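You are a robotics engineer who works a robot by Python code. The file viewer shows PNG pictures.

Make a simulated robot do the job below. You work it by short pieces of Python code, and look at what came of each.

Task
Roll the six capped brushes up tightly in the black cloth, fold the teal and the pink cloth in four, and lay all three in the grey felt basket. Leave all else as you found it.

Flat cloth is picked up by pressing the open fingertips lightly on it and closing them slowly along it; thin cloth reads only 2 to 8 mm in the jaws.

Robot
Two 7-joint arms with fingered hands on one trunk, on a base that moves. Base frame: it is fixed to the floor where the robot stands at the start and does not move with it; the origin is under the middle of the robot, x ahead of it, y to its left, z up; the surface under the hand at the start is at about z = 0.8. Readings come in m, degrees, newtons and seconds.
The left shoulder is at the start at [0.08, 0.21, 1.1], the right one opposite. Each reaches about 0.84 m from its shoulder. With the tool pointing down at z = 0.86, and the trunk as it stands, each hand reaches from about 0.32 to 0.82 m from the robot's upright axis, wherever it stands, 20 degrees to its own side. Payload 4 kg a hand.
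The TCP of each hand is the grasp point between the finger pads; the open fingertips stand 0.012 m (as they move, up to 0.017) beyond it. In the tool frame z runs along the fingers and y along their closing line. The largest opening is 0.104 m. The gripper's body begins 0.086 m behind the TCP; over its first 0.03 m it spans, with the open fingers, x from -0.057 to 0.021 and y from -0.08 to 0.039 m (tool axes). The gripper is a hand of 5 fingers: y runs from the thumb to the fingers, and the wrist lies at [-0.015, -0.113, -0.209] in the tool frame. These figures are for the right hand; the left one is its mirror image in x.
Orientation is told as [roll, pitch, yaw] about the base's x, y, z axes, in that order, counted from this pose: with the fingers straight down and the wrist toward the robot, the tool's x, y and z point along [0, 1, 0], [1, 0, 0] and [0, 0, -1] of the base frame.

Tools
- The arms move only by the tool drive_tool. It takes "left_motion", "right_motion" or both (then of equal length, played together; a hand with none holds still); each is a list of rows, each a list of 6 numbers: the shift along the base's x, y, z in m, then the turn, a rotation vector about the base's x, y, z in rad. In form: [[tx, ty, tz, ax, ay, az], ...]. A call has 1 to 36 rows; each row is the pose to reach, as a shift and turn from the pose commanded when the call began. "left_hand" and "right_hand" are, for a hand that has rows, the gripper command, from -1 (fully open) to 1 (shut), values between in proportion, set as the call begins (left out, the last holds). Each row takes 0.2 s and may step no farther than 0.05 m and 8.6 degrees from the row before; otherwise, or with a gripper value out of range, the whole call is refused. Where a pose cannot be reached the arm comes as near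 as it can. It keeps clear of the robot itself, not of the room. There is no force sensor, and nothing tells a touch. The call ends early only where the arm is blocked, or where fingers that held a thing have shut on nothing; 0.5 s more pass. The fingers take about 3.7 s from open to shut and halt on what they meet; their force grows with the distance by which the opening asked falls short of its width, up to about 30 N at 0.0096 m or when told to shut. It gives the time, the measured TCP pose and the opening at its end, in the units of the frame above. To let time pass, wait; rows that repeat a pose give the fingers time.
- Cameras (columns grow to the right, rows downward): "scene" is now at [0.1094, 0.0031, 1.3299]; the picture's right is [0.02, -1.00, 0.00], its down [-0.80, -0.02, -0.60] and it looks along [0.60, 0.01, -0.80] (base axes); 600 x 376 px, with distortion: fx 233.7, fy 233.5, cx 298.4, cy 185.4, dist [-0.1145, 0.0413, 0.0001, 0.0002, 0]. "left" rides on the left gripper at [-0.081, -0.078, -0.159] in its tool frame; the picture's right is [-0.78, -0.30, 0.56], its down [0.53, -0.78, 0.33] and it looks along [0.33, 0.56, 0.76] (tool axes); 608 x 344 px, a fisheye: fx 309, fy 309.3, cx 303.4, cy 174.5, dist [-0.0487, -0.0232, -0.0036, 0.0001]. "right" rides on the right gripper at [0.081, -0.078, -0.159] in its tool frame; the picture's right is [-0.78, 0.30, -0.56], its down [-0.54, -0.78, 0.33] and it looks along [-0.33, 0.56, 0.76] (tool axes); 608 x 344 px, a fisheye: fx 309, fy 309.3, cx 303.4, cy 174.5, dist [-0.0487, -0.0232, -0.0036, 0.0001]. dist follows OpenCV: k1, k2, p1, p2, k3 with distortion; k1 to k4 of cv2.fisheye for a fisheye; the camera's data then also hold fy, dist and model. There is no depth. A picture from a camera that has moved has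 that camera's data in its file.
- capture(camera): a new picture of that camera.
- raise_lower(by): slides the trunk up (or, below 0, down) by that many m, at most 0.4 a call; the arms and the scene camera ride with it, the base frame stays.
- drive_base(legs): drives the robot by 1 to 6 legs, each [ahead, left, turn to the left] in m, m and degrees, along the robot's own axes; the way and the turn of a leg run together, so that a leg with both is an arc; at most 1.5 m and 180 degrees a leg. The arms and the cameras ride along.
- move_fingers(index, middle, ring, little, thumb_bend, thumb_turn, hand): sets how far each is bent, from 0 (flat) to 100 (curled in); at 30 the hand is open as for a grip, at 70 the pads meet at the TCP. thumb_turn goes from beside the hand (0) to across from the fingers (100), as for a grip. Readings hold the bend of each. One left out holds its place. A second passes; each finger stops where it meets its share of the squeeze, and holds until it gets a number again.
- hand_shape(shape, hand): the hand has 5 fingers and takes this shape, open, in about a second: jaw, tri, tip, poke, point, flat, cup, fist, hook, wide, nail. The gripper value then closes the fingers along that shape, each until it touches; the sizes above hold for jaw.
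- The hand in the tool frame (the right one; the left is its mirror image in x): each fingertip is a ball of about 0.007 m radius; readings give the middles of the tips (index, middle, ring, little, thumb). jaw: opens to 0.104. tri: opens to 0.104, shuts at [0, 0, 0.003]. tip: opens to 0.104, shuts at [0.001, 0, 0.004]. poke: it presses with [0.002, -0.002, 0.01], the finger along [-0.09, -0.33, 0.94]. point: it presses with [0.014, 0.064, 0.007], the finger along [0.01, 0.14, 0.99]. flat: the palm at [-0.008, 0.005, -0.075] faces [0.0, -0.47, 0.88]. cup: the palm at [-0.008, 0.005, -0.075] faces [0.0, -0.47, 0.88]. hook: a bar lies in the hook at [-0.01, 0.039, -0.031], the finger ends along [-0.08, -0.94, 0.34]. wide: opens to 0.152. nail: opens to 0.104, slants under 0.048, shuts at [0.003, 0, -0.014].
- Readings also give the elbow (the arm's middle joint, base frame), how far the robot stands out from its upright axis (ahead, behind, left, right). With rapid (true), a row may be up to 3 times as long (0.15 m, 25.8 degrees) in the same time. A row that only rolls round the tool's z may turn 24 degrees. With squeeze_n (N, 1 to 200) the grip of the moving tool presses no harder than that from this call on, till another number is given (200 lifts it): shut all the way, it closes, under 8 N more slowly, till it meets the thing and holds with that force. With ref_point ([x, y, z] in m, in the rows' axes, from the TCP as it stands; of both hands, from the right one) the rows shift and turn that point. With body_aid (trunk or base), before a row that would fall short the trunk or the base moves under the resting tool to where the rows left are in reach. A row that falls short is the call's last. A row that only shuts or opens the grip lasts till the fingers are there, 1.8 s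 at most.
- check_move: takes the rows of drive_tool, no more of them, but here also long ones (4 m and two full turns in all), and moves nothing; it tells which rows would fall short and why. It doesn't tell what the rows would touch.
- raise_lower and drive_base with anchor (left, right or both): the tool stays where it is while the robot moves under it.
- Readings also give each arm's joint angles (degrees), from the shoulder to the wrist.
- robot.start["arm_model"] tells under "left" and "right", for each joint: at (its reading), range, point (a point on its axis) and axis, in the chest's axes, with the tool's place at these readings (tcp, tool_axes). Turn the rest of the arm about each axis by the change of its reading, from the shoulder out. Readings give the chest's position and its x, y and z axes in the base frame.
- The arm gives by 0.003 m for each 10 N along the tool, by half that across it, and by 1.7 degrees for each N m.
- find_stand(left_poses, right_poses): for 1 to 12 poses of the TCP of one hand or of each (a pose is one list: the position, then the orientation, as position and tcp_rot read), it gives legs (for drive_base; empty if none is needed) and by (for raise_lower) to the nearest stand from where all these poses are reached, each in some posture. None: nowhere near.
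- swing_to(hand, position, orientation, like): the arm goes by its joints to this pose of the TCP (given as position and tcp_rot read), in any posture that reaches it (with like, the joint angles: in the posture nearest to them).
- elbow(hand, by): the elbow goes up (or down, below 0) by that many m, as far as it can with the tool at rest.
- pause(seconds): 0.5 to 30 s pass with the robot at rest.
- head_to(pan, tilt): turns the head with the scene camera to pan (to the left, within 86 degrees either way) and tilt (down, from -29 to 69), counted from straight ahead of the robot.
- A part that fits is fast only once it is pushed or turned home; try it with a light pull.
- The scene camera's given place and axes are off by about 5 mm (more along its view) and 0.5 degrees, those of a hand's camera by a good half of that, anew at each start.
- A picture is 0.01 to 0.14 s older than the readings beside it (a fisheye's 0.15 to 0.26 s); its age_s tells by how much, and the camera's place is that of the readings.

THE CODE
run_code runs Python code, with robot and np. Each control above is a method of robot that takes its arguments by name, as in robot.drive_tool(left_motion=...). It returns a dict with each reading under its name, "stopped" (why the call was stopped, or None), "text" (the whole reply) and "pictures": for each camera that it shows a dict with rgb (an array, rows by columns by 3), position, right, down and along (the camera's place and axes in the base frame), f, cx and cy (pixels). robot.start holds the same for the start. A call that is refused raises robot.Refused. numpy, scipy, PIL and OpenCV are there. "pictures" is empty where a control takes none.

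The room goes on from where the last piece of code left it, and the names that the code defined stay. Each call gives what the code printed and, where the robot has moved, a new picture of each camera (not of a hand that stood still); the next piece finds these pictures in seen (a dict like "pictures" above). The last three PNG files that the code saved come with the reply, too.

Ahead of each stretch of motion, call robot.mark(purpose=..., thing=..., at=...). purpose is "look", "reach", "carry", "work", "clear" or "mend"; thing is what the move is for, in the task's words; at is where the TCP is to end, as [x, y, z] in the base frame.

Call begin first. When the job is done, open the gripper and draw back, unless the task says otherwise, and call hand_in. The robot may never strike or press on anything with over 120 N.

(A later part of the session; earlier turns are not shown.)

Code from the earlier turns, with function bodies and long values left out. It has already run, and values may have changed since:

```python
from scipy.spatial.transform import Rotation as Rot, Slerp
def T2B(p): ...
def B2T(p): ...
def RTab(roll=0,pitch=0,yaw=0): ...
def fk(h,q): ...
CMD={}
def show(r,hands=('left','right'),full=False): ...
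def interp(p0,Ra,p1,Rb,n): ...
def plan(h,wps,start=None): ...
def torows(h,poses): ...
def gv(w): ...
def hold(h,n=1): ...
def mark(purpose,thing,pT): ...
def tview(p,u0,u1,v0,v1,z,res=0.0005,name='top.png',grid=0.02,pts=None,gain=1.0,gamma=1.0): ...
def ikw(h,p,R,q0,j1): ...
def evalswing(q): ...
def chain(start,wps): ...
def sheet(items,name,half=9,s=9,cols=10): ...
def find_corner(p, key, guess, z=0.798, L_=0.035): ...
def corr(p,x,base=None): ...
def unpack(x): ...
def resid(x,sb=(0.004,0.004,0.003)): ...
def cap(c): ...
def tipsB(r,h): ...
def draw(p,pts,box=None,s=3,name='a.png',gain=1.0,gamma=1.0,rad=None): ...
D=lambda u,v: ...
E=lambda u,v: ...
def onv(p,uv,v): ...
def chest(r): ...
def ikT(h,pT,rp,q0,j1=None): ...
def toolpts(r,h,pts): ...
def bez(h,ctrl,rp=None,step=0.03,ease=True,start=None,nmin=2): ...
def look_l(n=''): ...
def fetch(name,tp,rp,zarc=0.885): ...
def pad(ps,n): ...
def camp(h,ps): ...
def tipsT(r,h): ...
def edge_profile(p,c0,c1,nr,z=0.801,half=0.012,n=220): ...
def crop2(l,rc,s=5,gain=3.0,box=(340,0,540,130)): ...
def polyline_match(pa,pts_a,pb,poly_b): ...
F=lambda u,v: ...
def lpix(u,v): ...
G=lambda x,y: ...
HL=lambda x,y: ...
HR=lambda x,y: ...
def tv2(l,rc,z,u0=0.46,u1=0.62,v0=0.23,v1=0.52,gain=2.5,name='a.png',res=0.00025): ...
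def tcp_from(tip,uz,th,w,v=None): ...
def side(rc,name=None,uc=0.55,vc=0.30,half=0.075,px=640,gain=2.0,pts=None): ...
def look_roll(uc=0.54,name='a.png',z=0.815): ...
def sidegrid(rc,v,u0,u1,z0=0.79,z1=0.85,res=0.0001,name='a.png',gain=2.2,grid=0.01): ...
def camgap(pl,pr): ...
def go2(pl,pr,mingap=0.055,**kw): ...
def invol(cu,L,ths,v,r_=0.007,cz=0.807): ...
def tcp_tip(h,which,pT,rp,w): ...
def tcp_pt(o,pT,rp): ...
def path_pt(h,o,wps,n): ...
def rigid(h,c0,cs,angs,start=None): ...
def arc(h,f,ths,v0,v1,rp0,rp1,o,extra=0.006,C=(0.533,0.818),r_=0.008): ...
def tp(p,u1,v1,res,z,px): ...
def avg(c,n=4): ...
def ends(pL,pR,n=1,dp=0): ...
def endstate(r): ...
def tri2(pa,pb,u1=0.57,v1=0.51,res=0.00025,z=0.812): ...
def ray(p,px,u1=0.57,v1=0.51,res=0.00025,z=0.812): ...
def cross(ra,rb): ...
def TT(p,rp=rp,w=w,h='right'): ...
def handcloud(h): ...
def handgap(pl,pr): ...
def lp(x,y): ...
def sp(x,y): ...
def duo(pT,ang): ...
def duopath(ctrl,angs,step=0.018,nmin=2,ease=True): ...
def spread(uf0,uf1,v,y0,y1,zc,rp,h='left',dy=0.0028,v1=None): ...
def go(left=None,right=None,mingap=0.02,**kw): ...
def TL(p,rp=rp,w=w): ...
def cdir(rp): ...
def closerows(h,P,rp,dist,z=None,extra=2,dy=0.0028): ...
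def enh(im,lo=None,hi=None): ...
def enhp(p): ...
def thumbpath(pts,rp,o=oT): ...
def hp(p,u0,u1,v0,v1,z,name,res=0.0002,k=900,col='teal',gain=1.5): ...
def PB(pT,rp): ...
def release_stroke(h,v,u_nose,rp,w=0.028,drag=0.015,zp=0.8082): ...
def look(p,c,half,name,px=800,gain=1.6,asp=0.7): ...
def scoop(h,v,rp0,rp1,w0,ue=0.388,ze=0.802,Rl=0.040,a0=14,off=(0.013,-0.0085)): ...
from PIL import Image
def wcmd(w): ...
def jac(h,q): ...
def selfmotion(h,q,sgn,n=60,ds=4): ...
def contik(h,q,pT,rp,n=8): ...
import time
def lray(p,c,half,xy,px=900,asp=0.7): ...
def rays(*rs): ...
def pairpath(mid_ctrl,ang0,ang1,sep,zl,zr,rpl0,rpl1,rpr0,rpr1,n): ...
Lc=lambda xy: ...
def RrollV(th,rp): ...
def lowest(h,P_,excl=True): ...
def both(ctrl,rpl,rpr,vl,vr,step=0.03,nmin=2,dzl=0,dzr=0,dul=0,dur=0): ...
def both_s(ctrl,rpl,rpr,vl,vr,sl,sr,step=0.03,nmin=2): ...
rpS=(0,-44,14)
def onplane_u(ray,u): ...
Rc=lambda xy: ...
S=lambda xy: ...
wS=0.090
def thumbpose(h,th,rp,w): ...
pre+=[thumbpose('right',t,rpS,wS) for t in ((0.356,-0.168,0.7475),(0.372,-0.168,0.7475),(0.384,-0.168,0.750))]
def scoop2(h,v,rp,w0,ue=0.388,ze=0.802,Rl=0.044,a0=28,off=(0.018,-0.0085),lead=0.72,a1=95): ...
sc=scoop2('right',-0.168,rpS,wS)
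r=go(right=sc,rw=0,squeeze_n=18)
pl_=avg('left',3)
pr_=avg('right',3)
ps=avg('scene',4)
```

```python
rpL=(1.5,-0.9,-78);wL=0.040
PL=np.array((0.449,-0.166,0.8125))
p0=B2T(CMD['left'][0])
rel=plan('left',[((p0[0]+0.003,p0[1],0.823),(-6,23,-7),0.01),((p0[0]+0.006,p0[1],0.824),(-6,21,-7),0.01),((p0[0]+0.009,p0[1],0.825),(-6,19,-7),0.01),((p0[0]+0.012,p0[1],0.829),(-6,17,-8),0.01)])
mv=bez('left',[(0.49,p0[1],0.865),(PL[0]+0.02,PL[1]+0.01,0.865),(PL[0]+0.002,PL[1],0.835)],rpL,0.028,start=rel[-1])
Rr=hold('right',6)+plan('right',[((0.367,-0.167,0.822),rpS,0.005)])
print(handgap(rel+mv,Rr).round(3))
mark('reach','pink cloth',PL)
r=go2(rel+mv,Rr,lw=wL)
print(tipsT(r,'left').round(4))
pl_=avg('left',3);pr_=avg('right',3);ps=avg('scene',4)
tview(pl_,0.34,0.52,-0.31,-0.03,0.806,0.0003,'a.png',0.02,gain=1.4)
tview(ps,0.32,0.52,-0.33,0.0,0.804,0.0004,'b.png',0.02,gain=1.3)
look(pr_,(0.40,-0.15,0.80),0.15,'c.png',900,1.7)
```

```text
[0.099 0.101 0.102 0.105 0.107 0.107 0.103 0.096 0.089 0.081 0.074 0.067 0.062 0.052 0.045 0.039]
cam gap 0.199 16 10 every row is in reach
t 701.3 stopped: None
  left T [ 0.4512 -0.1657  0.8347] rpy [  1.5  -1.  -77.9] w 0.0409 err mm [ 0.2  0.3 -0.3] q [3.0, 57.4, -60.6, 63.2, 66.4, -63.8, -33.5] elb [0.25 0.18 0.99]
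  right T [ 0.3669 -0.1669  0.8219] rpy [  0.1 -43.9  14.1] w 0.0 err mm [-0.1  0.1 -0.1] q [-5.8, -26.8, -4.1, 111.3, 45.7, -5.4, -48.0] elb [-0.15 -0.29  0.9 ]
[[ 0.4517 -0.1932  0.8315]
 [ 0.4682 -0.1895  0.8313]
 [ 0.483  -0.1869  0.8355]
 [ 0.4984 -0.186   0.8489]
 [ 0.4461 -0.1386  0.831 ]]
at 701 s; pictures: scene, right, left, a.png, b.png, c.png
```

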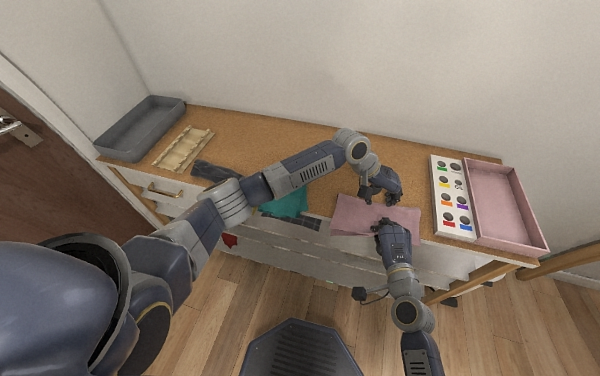

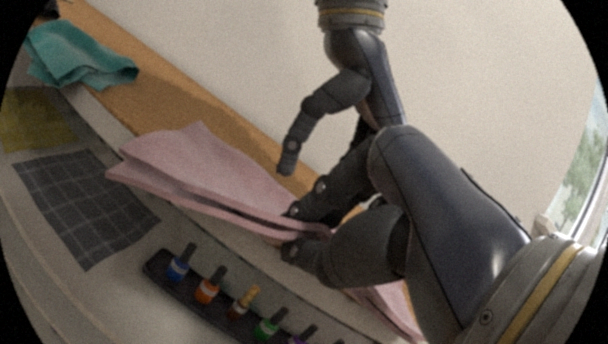

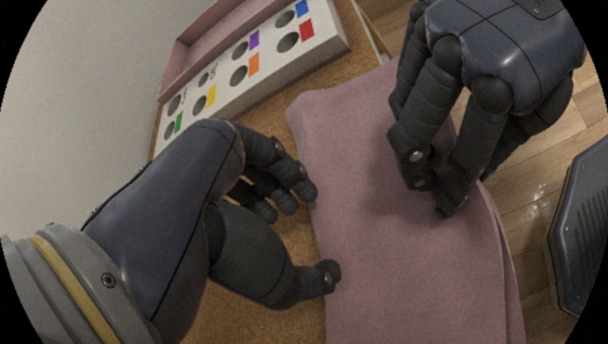

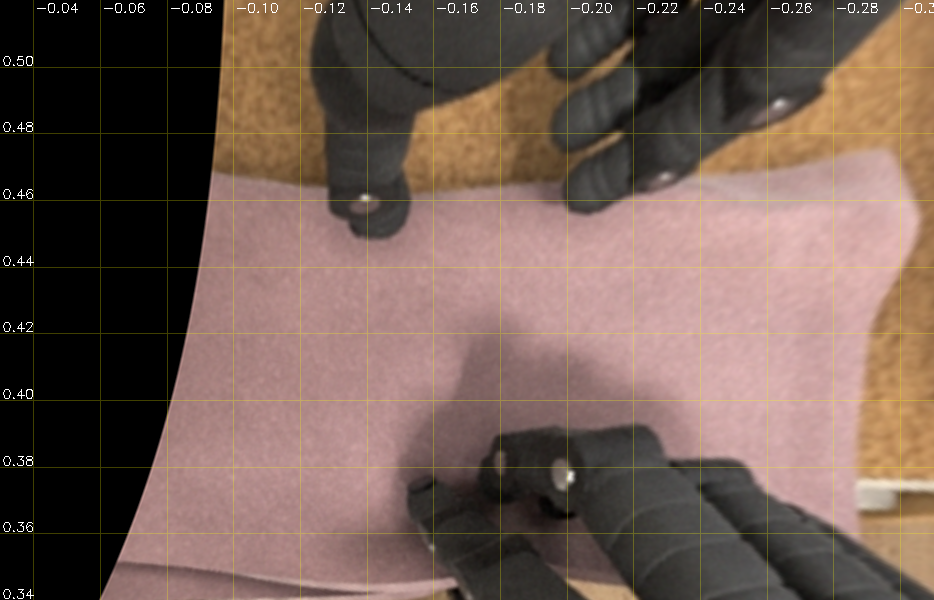

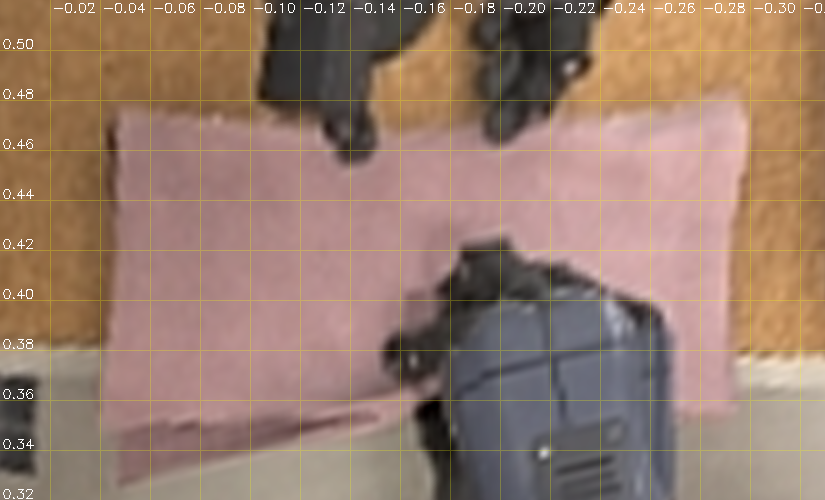

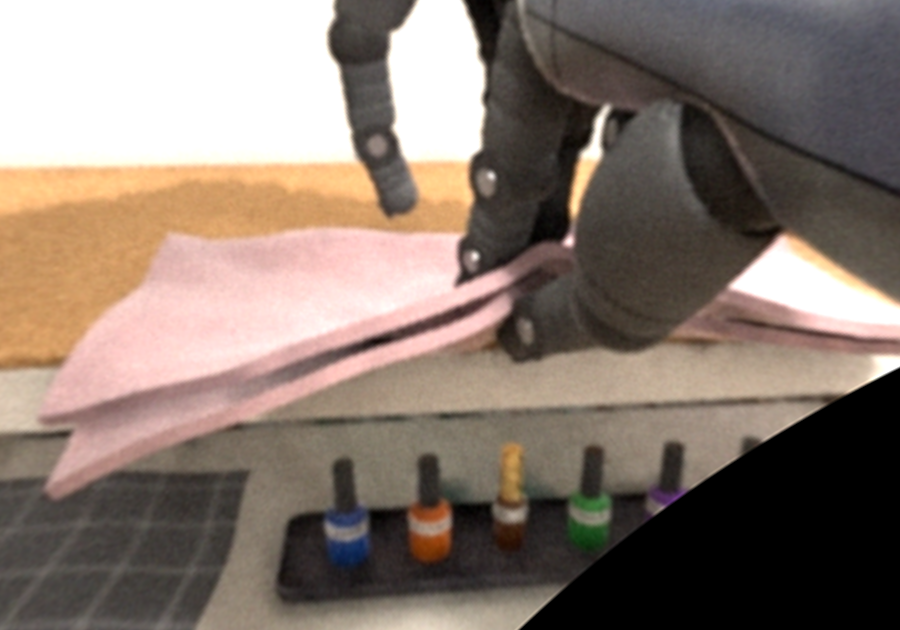

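```python
PL=np.array((0.4445,-0.170,0.8125))
dn=plan('left',[((PL[0],PL[1],0.820),rpL,0.016),(PL,rpL,0.004)])
r=go(left=dn);print(tipsT(r,'left').round(4))
e=r['left_position'][2]-CMD['left'][0][2]
z=PL[2]+(e-0.0018)
cl=plan('left',[((PL[0],PL[1],z),rpL,0.01,2)]) if abs(e-0.0018)<0.003 else hold('left',2)
r=go(left=cl,lw=0,squeeze_n=18)
pl_=avg('left',3);pr_=avg('right',3)
look(pl_,(0.44,-0.17,0.81),0.06,'a.png',900,1.6)
print(tipsT(r,'left').round(4))
```

```text
t 702.3 stopped: None
  left T [ 0.4442 -0.1702  0.8151] rpy [  1.6  -1.1 -77.8] w 0.0413 err mm [-0.3 -0.2  2.6] q [3.0, 55.9, -62.6, 62.8, 66.1, -60.9, -33.5] elb [0.24 0.18 0.98]
[[ 0.4448 -0.1977  0.812 ]
 [ 0.4613 -0.194   0.8117]
 [ 0.476  -0.1913  0.816 ]
 [ 0.4914 -0.1904  0.8294]
 [ 0.4391 -0.1431  0.8114]]
t 705.1 stopped: None
  left T [ 0.4441 -0.1694  0.815 ] rpy [  1.5  -1.  -77.8] w 0.0 err mm [-0.4  0.6  1.7] q [3.1, 55.9, -62.7, 62.9, 66.0, -61.1, -33.4] elb [0.24 0.18 0.98]
[[ 0.4386 -0.1724  0.8108]
 [ 0.4553 -0.1677  0.8114]
 [ 0.4703 -0.1641  0.8158]
 [ 0.4855 -0.1619  0.8282]
 [ 0.4418 -0.1551  0.8114]]
at 705 s; pictures: scene, left, a.png
```

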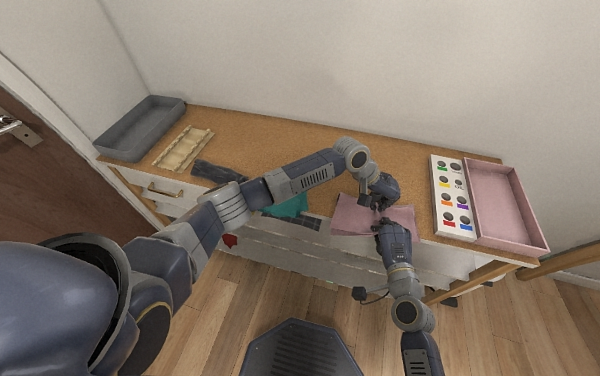

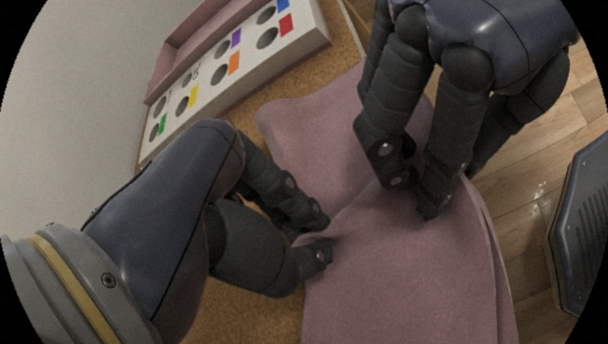

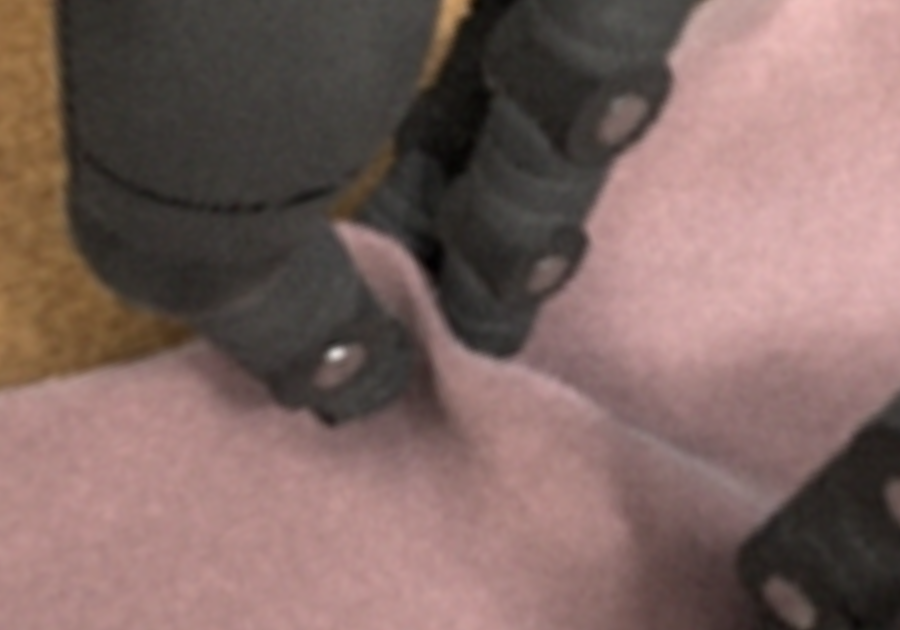

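```python
mark('work','pink cloth',(0.42,-0.15,0.945))
L=bez('left',[(0.447,-0.169,0.86),(0.452,-0.165,0.92),(0.449,-0.145,0.944)],(1.5,-0.9,-68),0.025,nmin=8)
R_=bez('right',[(0.367,-0.167,0.864),(0.372,-0.167,0.924),(0.370,-0.160,0.948)],(0,-44,22),0.025,nmin=8)
print(len(L),len(R_),handgap(L,R_).round(3),[round(float(np.linalg.norm(a[0]-b[0])),4) for a,b in zip(L,R_)])
r=go2(L,R_)
time.sleep(0.5)
pl_=avg('left',3);pr_=avg('right',3);ps=avg('scene',3)
cS=(0.41,-0.155,0.88)
look(ps,cS,0.12,'a.png',900,1.4);look(pl_,cS,0.12,'b.png',900,1.6);look(pr_,cS,0.12,'c.png',900,1.6)
```

```text
8 8 [0.035 0.036 0.036 0.036 0.036 0.037 0.037 0.038] [0.0785, 0.0789, 0.0794, 0.0796, 0.0798, 0.0799, 0.0801, 0.0805]
cam gap 0.182 8 8 every row is in reach
t 707.3 stopped: None
  left T [ 0.4489 -0.1446  0.9438] rpy [  1.2  -1.  -68. ] w 0.0 err mm [-0.1  0.4 -0.2] q [7.3, 66.4, -58.3, 75.7, 64.4, -74.1, -13.4] elb [0.27 0.2  1.03]
  right T [ 0.3703 -0.1601  0.9477] rpy [  0.1 -44.3  21.8] w 0.0 err mm [ 0.3 -0.1 -0.3] q [9.1, -17.8, -10.7, 130.8, 32.5, -38.2, -33.2] elb [-0.1  -0.26  0.88]
at 709 s; pictures: scene, right, left, a.png, b.png, c.png
```

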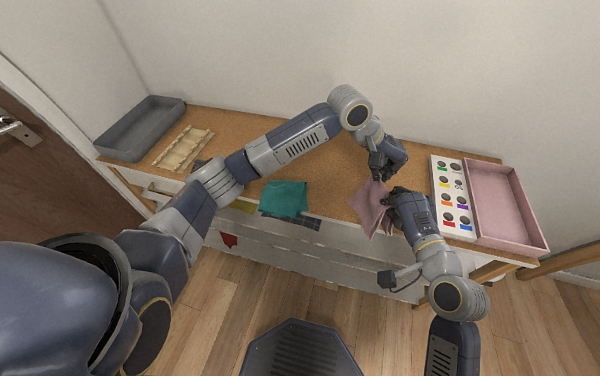

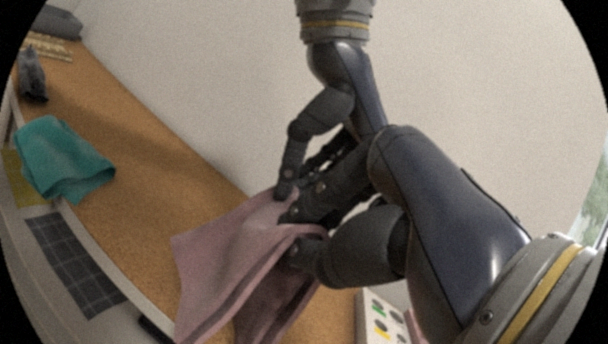

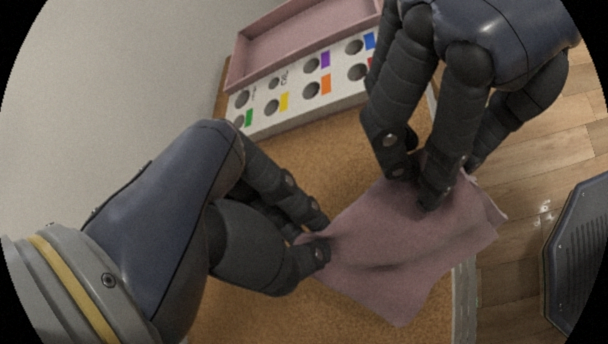

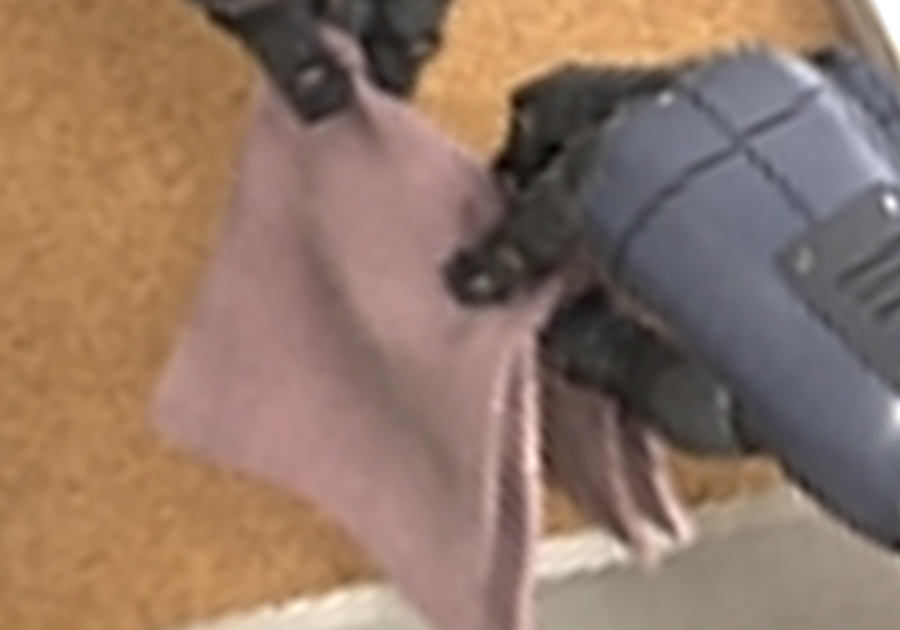

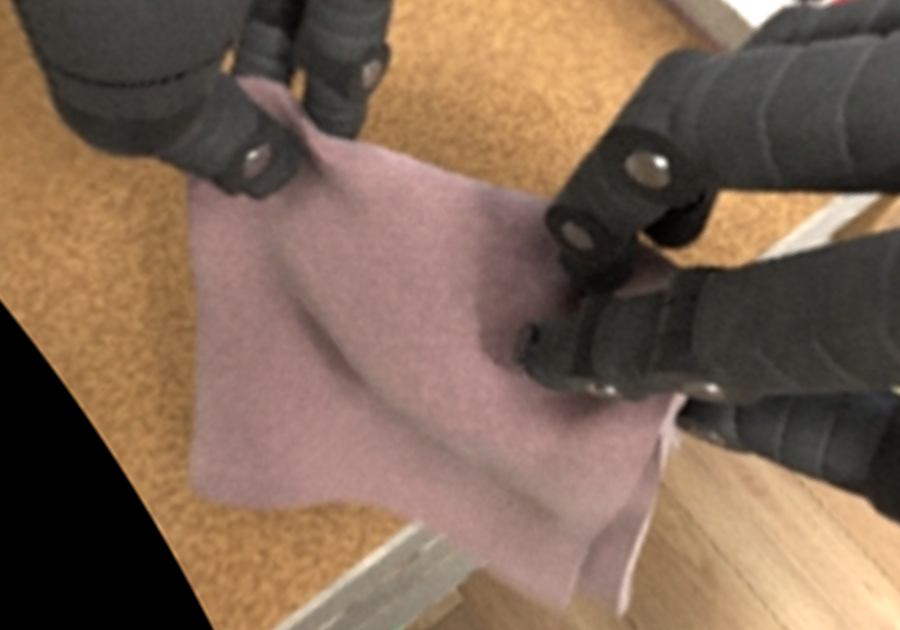

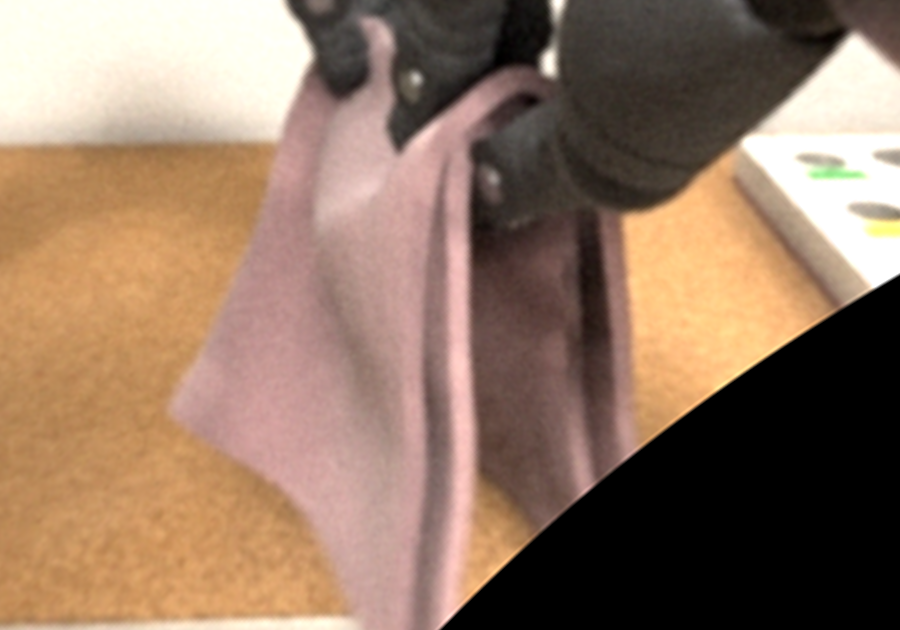

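```python
def pairpath2(mid_ctrl,ang0,ang1,sep,dz0,dz1,Rl0,Rl1,Rr0,Rr1,n):
    C_=np.array(mid_ctrl,float);L=[];R_=[]
    rl=Rot.from_matrix(Rl1@Rl0.T).as_rotvec();rr=Rot.from_matrix(Rr1@Rr0.T).as_rotvec()
    for i in range(1,n+1):
        s=i/n;s=0.4*s+0.6*(3*s*s-2*s**3);Q=list(C_)
        while len(Q)>1: Q=[(1-s)*a+s*b for a,b in zip(Q[:-1],Q[1:])]
        m=Q[0];a=np.radians(ang0+(ang1-ang0)*s);d=np.array([np.cos(a),np.sin(a),0])*sep/2;dz=dz0+(dz1-dz0)*s
        L.append((T2B(m+d+[0,0,-dz]),Rot.from_rotvec(rl*s).as_matrix()@Rl0));R_.append((T2B(m-d+[0,0,dz]),Rot.from_rotvec(rr*s).as_matrix()@Rr0))
    return L,R_
rpR=(56,-15,25)
L1,R1=pairpath2([(0.4095,-0.1525,0.946),(0.36,-0.135,0.955),(0.308,-0.115,0.955),(0.308,-0.115,0.90)],11,90,0.080,0.002,0.004,CMD['left'][1],RTab(0,-2,0),CMD['right'][1],RTab(50,-18,30),14)
L2,R2=pairpath2([(0.308,-0.115,0.90),(0.31,-0.115,0.848),(0.34,-0.115,0.842),(0.43,-0.115,0.842)],90,90,0.080,0.004,0.006,RTab(0,-2,0),RTab(0,16,2),RTab(50,-18,30),RTab(*rpR),10)
print(handgap(L1+L2,R1+R2).round(3),lowest('right',R2).round(3))
mark('work','pink cloth',(0.46,-0.115,0.83))
r=go2(L1+L2,R1+R2)
time.sleep(0.3)
pl_=avg('left',3);pr_=avg('right',3);ps=avg('scene',3)
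cS=(0.385,-0.125,0.80)
look(ps,cS,0.12,'a.png',900,1.4);look(pl_,cS,0.12,'b.png',900,1.6);look(pr_,cS,0.12,'c.png',900,1.6)
```

```text
[0.038 0.039 0.037 0.035 0.034 0.034 0.036 0.038 0.042 0.045 0.047 0.047 0.047 0.047 0.048 0.048 0.049 0.05  0.051 0.052 0.053 0.054 0.055 0.055] [0.865 0.853 0.841 0.831 0.823 0.818 0.814 0.813 0.812 0.812]
cam gap 0.121 24 24 every row is in reach
t 714.1 stopped: None
  left T [ 0.4297 -0.0748  0.8364] rpy [ 0.3 15.9  2.2] w 0.0 err mm [-0.3  0.2  0.4] q [5.0, 54.5, -62.2, 78.8, 29.7, -94.1, 57.3] elb [0.24 0.19 0.98]
  right T [ 0.4302 -0.1552  0.8471] rpy [ 56.  -15.   25.2] w 0.0 err mm [ 0.2 -0.2 -0.9] q [13.4, 22.0, 4.1, 72.7, 72.2, -87.0, -28.1] elb [ 0.1  -0.29  0.88]
at 714 s; pictures: scene, right, left, a.png, b.png, c.png
```

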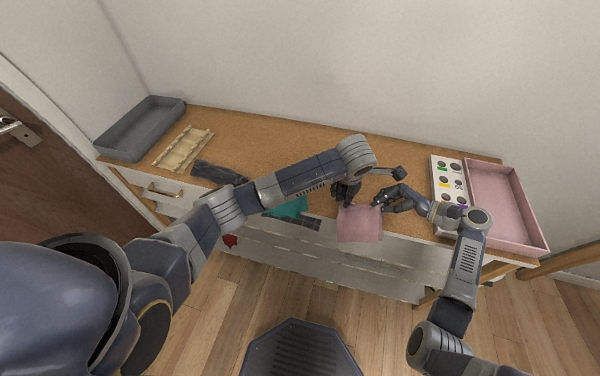

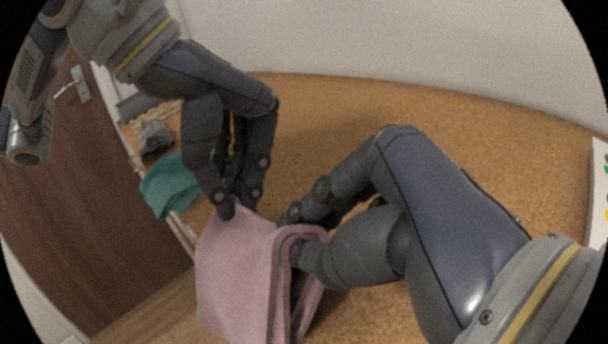

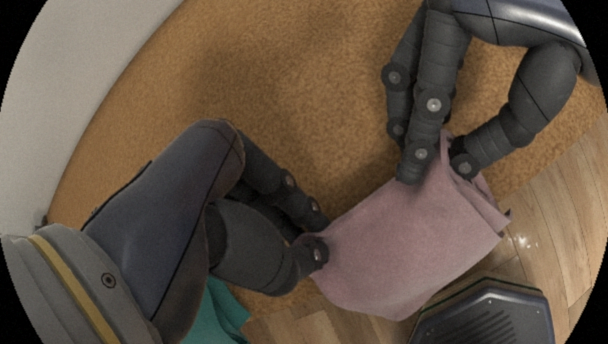

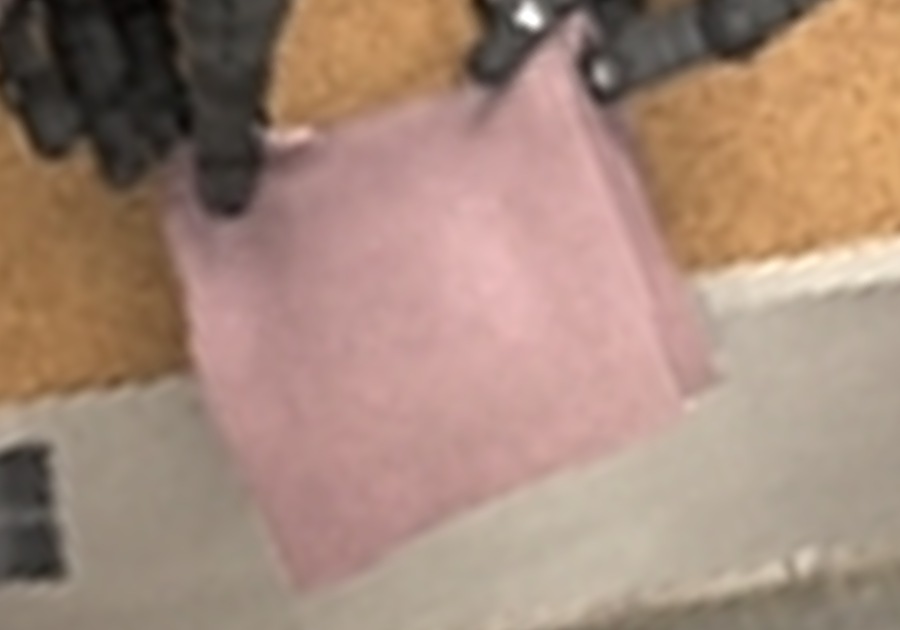

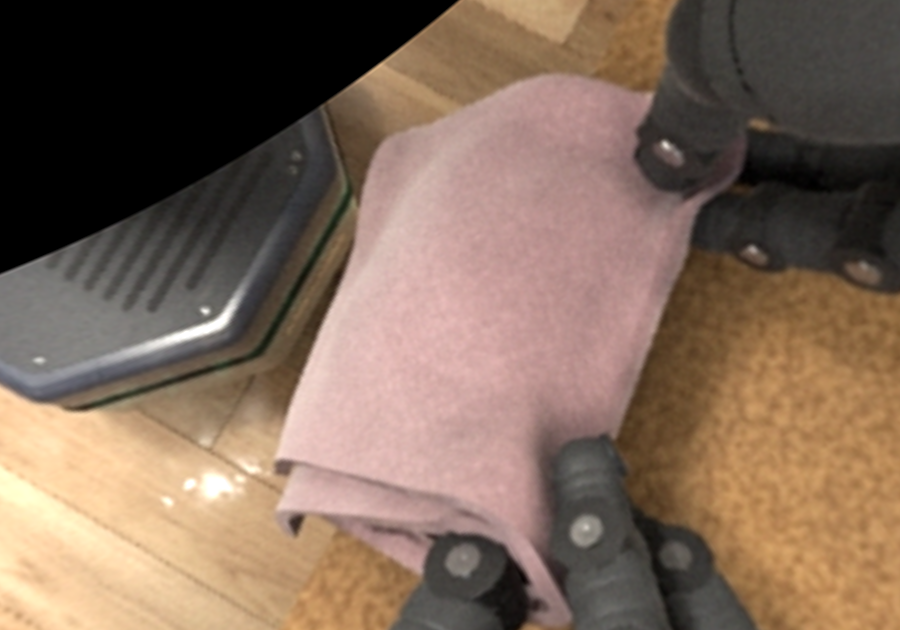

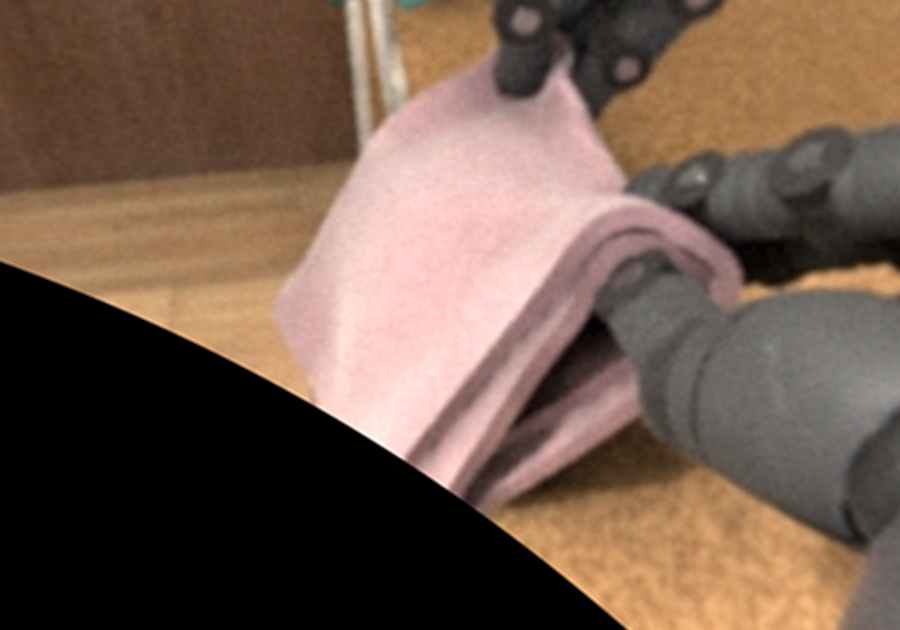

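```python
S=lambda xy:lray(ps,cS,0.12,xy);Lc=lambda xy:lray(pl_,cS,0.12,xy);Rc=lambda xy:lray(pr_,cS,0.12,xy)
print('top crease end',rays(S((302,592)),Lc((378,145)),Rc((275,305))))
print('top outer',rays(S((685,412)),Lc((278,472))))
print('top inner',rays(S((722,380)),Lc((297,535))))
Image.fromarray(np.clip(pr_['rgb'][170:344,170:380]*1.6,0,255).astype(np.uint8)).resize((1050,870),Image.BICUBIC).save('a.png')
```

```text
top crease end (array([ 0.3338, -0.0751,  0.7565]), [0.003, 0.0037, 0.0008])
top outer (array([ 0.3595, -0.1862,  0.7656]), [0.0004, 0.0004])
top inner (array([ 0.3724, -0.2015,  0.755 ]), [0.0002, 0.0002])
at 714 s; pictures: a.png
```

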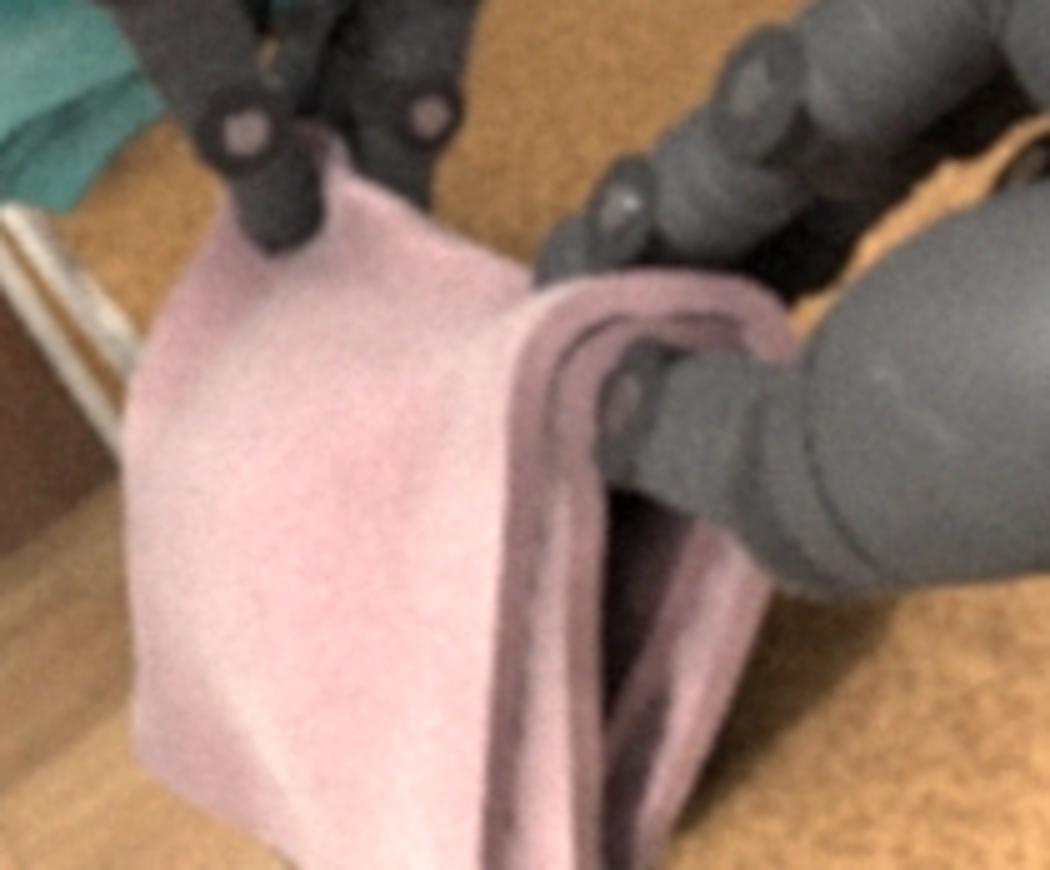

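```python
L=bez('left',[(0.45,-0.0755,0.835),(0.464,-0.076,0.826)],(0,20,-2),0.012,nmin=4)
R_=bez('right',[(0.44,-0.155,0.848),(0.451,-0.1545,0.846)],(58,-14,22),0.012,nmin=len(L))
print(lowest('right',R_).round(3))
r=go2(L,R_,quiet=True)
pl_=avg('left',3);ps=avg('scene',3)
look(ps,cS,0.12,'a.png',900,1.4);look(pl_,cS,0.12,'b.png',900,1.6)
```

```text
[0.811 0.81  0.809 0.808]
cam gap 0.137 4 4 every row is in reach
at 716 s; pictures: scene, right, left, a.png, b.png
```

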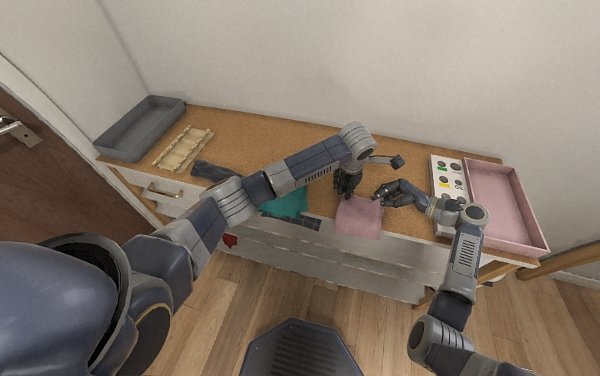

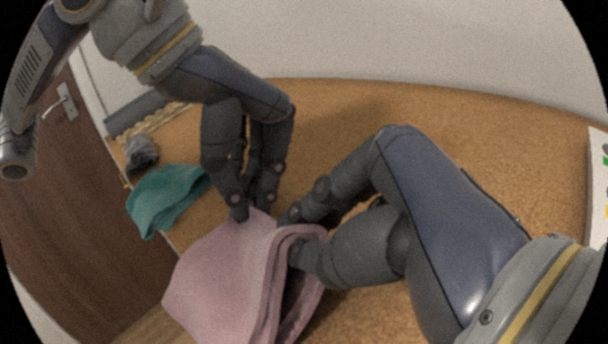

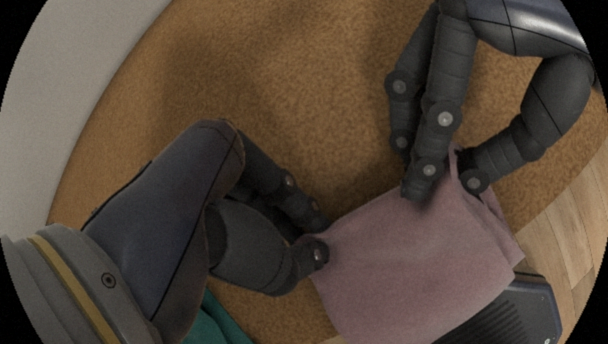

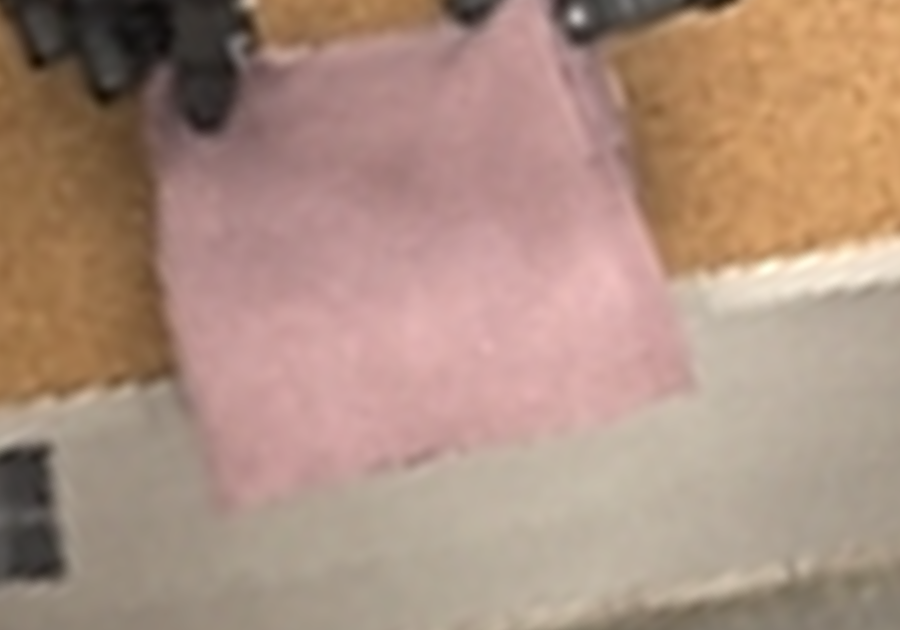

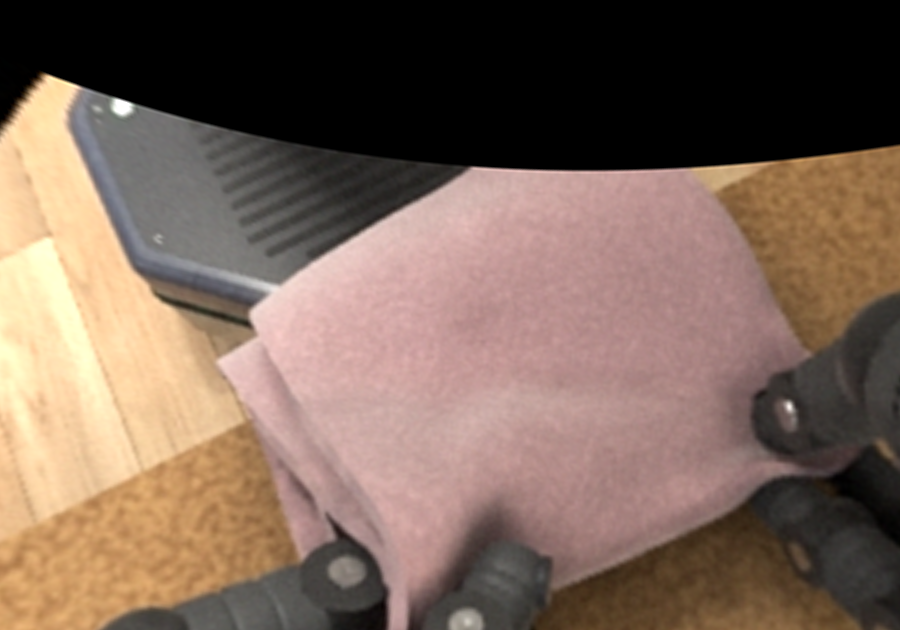

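```python
mark('clear','pink cloth',(0.44,-0.225,0.885))
rpR=(58,-14,22);v0=-0.1545
Rr=plan('right',[((0.454,v0,0.8455),rpR,0.01),((0.457,v0,0.845),rpR,0.01),((0.459,v0-0.0025,0.845),rpR,0.01),((0.459,v0-0.013,0.847),rpR,0.02),((0.456,v0-0.029,0.852),(55,-14,22),0.02),((0.452,v0-0.047,0.861),(50,-14,22),0.025),((0.445,v0-0.066,0.878),(43,-13,22),0.03)])
Ll=plan('left',[((0.465,-0.076,0.824),(0,17,-2),0.01),((0.466,-0.076,0.8225),(0,14,-2),0.01)])
print(lowest('right',Rr).round(3))
r=go2(pad(Ll,len(Rr)),Rr,rw=0.018)
pl_=avg('left',3);pr_=avg('right',3);ps=avg('scene',4)
cS=(0.41,-0.125,0.81)
look(ps,cS,0.11,'a.png',900,1.4);look(pl_,cS,0.12,'b.png',900,1.6);look(pr_,cS,0.11,'c.png',900,1.6)
```

```text
[0.808 0.807 0.807 0.809 0.816 0.827 0.848]
cam gap 0.134 7 7 every row is in reach
t 718.3 stopped: None
  left T [ 0.4658 -0.076   0.8227] rpy [ 0.1 13.9 -1.8] w 0.0 err mm [-0.2 -0.   0.2] q [4.3, 56.4, -63.0, 71.0, 30.6, -85.8, 51.2] elb [0.24 0.19 0.99]
  right T [ 0.4454 -0.2204  0.8779] rpy [ 43.1 -12.8  21.9] w 0.0201 err mm [ 0.4  0.1 -0.1] q [19.6, 25.6, 3.7, 82.3, 61.5, -90.8, -23.0] elb [ 0.11 -0.31  0.88]
at 718 s; pictures: scene, right, left, a.png, b.png, c.png
```

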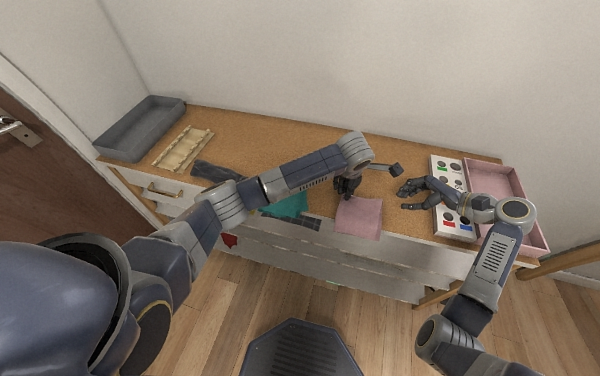

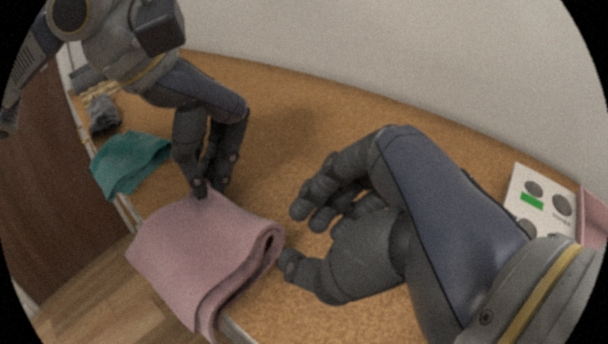

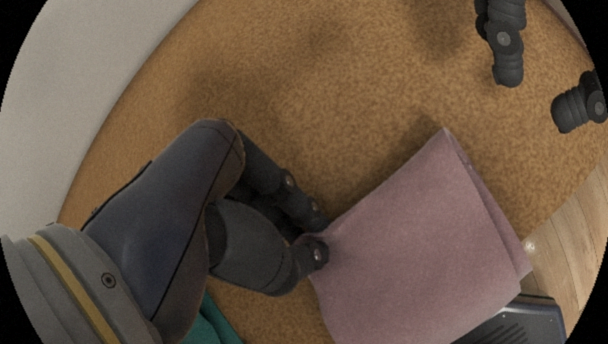

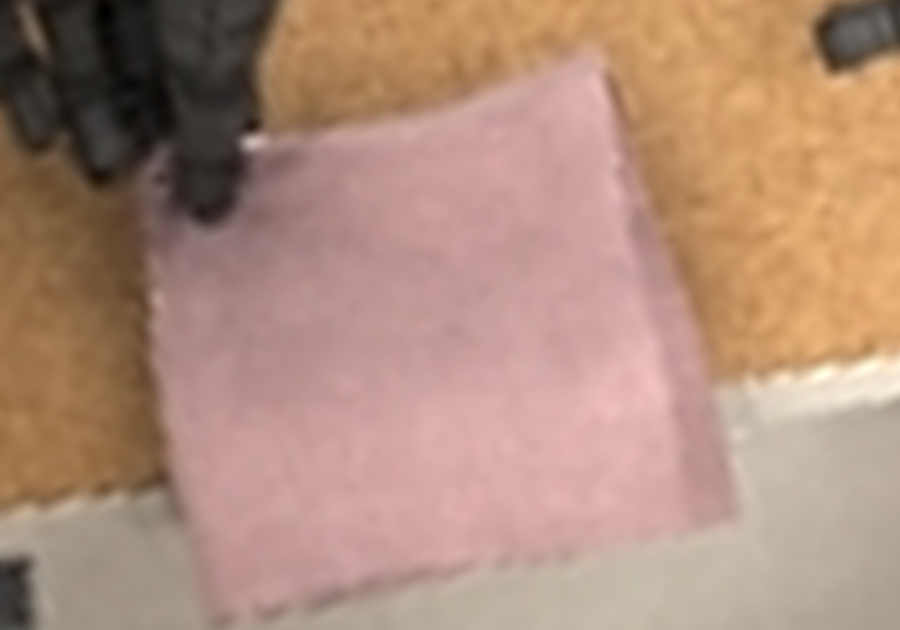

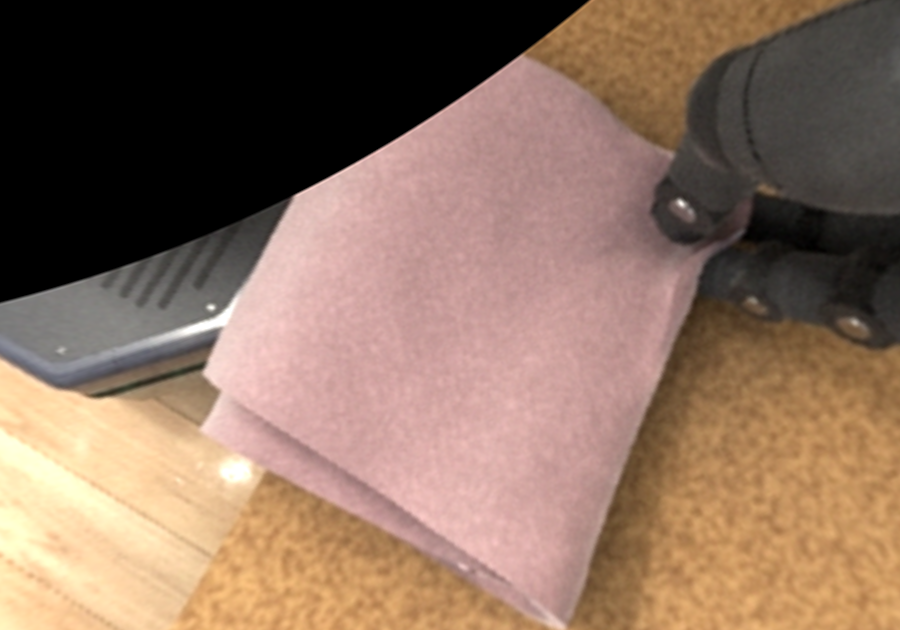

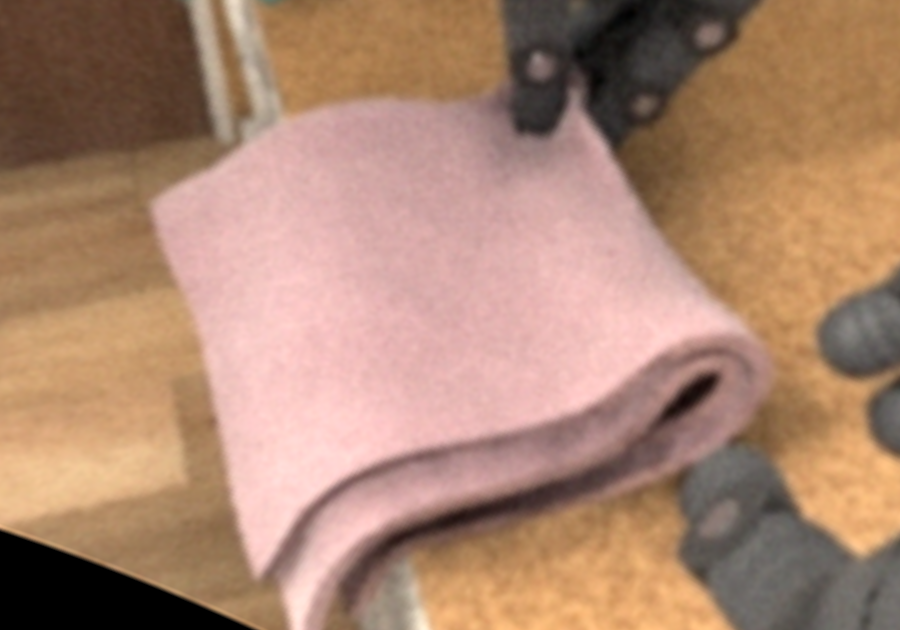

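```python
rpE=(0,-44,-12);wE=0.075
mark('clear','pink cloth',(0.48,-0.076,0.86))
p0=B2T(CMD['left'][0])
rel=plan('left',[((p0[0]+0.003,p0[1],0.8235),(0,13,-2),0.01),((p0[0]+0.006,p0[1],0.8245),(0,12,-2),0.01),((p0[0]+0.009,p0[1],0.827),(0,11,-2),0.01),((p0[0]+0.012,p0[1],0.836),(0,9,-2),0.01),((p0[0]+0.012,p0[1]+0.003,0.853),(0,5,-3),0.02)])
P0=np.array(tcp_tip('left','t',(0.338,0.115,0.765),rpE,wE));print(P0)
mv=bez('left',[(0.47,-0.05,0.90),(0.33,0.10,0.89),P0+[-0.02,0,0.012],P0],rpE,0.04,start=rel[-1])
for p,R in mv:
    t=B2T(p+R@np.array((0,-wE/2-0.008,0.003)));f=B2T(p+R@np.array((0,wE/2+0.008,0.004)));print(t.round(3),f.round(3))
Rr=bez('right',[(0.43,-0.24,0.93),(0.40,-0.27,0.96)],(12,-22,18),0.03,nmin=9)
print(handgap(rel+mv,Rr).min(),camgap(rel+mv,Rr))
print(robot.check_move(left_motion=torows('left',rel+mv),right_motion=torows('right',pad(Rr,len(rel+mv))))['text'].split('\n')[0])
```

```text
[0.368  0.1086 0.7988]
[ 0.426 -0.06   0.863] [ 0.517 -0.065  0.86 ]
[ 0.412 -0.039  0.869] [ 0.502 -0.046  0.873]
[ 0.392 -0.013  0.868] [ 0.482 -0.021  0.882]
[0.37  0.017 0.862] [0.458 0.007 0.886]
[0.35  0.048 0.849] [0.433 0.036 0.884]
[0.333 0.076 0.831] [0.411 0.064 0.875]
[0.324 0.099 0.806] [0.397 0.086 0.859]
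[0.327 0.112 0.781] [0.395 0.099 0.839]
[0.338 0.115 0.765] [0.403 0.101 0.827]
0.06913309446799078 0.17236764137396882
every row is in reach
at 718 s; pictures: scene
```

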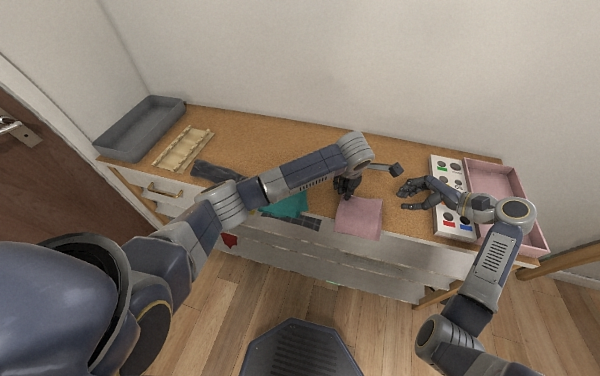

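```python
rpE=(0,-41,-12);wE=0.080
P0=np.array(tcp_tip('left','t',(0.338,0.115,0.765),rpE,wE));print(P0)
mv=bez('left',[(0.47,-0.05,0.90),(0.33,0.10,0.89),P0+[-0.02,0,0.012],P0],rpE,0.036,start=rel[-1])
r=go2(rel,hold('right',1)+Rr[:4],lw=0.035,quiet=True)
mark('reach','teal cloth',(0.385,0.115,0.81))
r=go2(mv,Rr[4:],lw=wE)
print(tipsT(r,'left').round(4))
pl_=avg('left',3);pr_=avg('right',3);ps=avg('scene',4)
cS=(0.375,0.10,0.795)
look(ps,cS,0.09,'a.png',900,1.4);look(pl_,cS,0.08,'b.png',900,1.8)
look(pl_,(0.38,-0.12,0.795),0.10,'c.png',900,1.6)
```

```text
[0.3715 0.1079 0.7988]
cam gap 0.171 5 5 every row is in reach
cam gap 0.180 10 5 every row is in reach
t 723.2 stopped: None
  left T [0.3723 0.1078 0.7996] rpy [ -0.2 -41.  -11.9] w 0.0818 err mm [ 0.8 -0.   0.8] q [99.4, 46.4, -142.9, 108.3, -72.0, -30.5, 108.2] elb [-0.05  0.37  0.97]
  right T [ 0.3999 -0.2697  0.9597] rpy [ 12.3 -22.   17.8] w 0.0201 err mm [-0.1  0.3 -0.3] q [23.1, 18.3, 2.5, 119.1, 44.0, -91.6, -20.5] elb [ 0.07 -0.3   0.87]
[[0.4088 0.0946 0.8273]
 [0.4121 0.1109 0.8272]
 [0.4135 0.1272 0.8309]
 [0.4063 0.1433 0.8402]
 [0.3384 0.1144 0.7655]]
at 723 s; pictures: scene, right, left, a.png, b.png, c.png
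```

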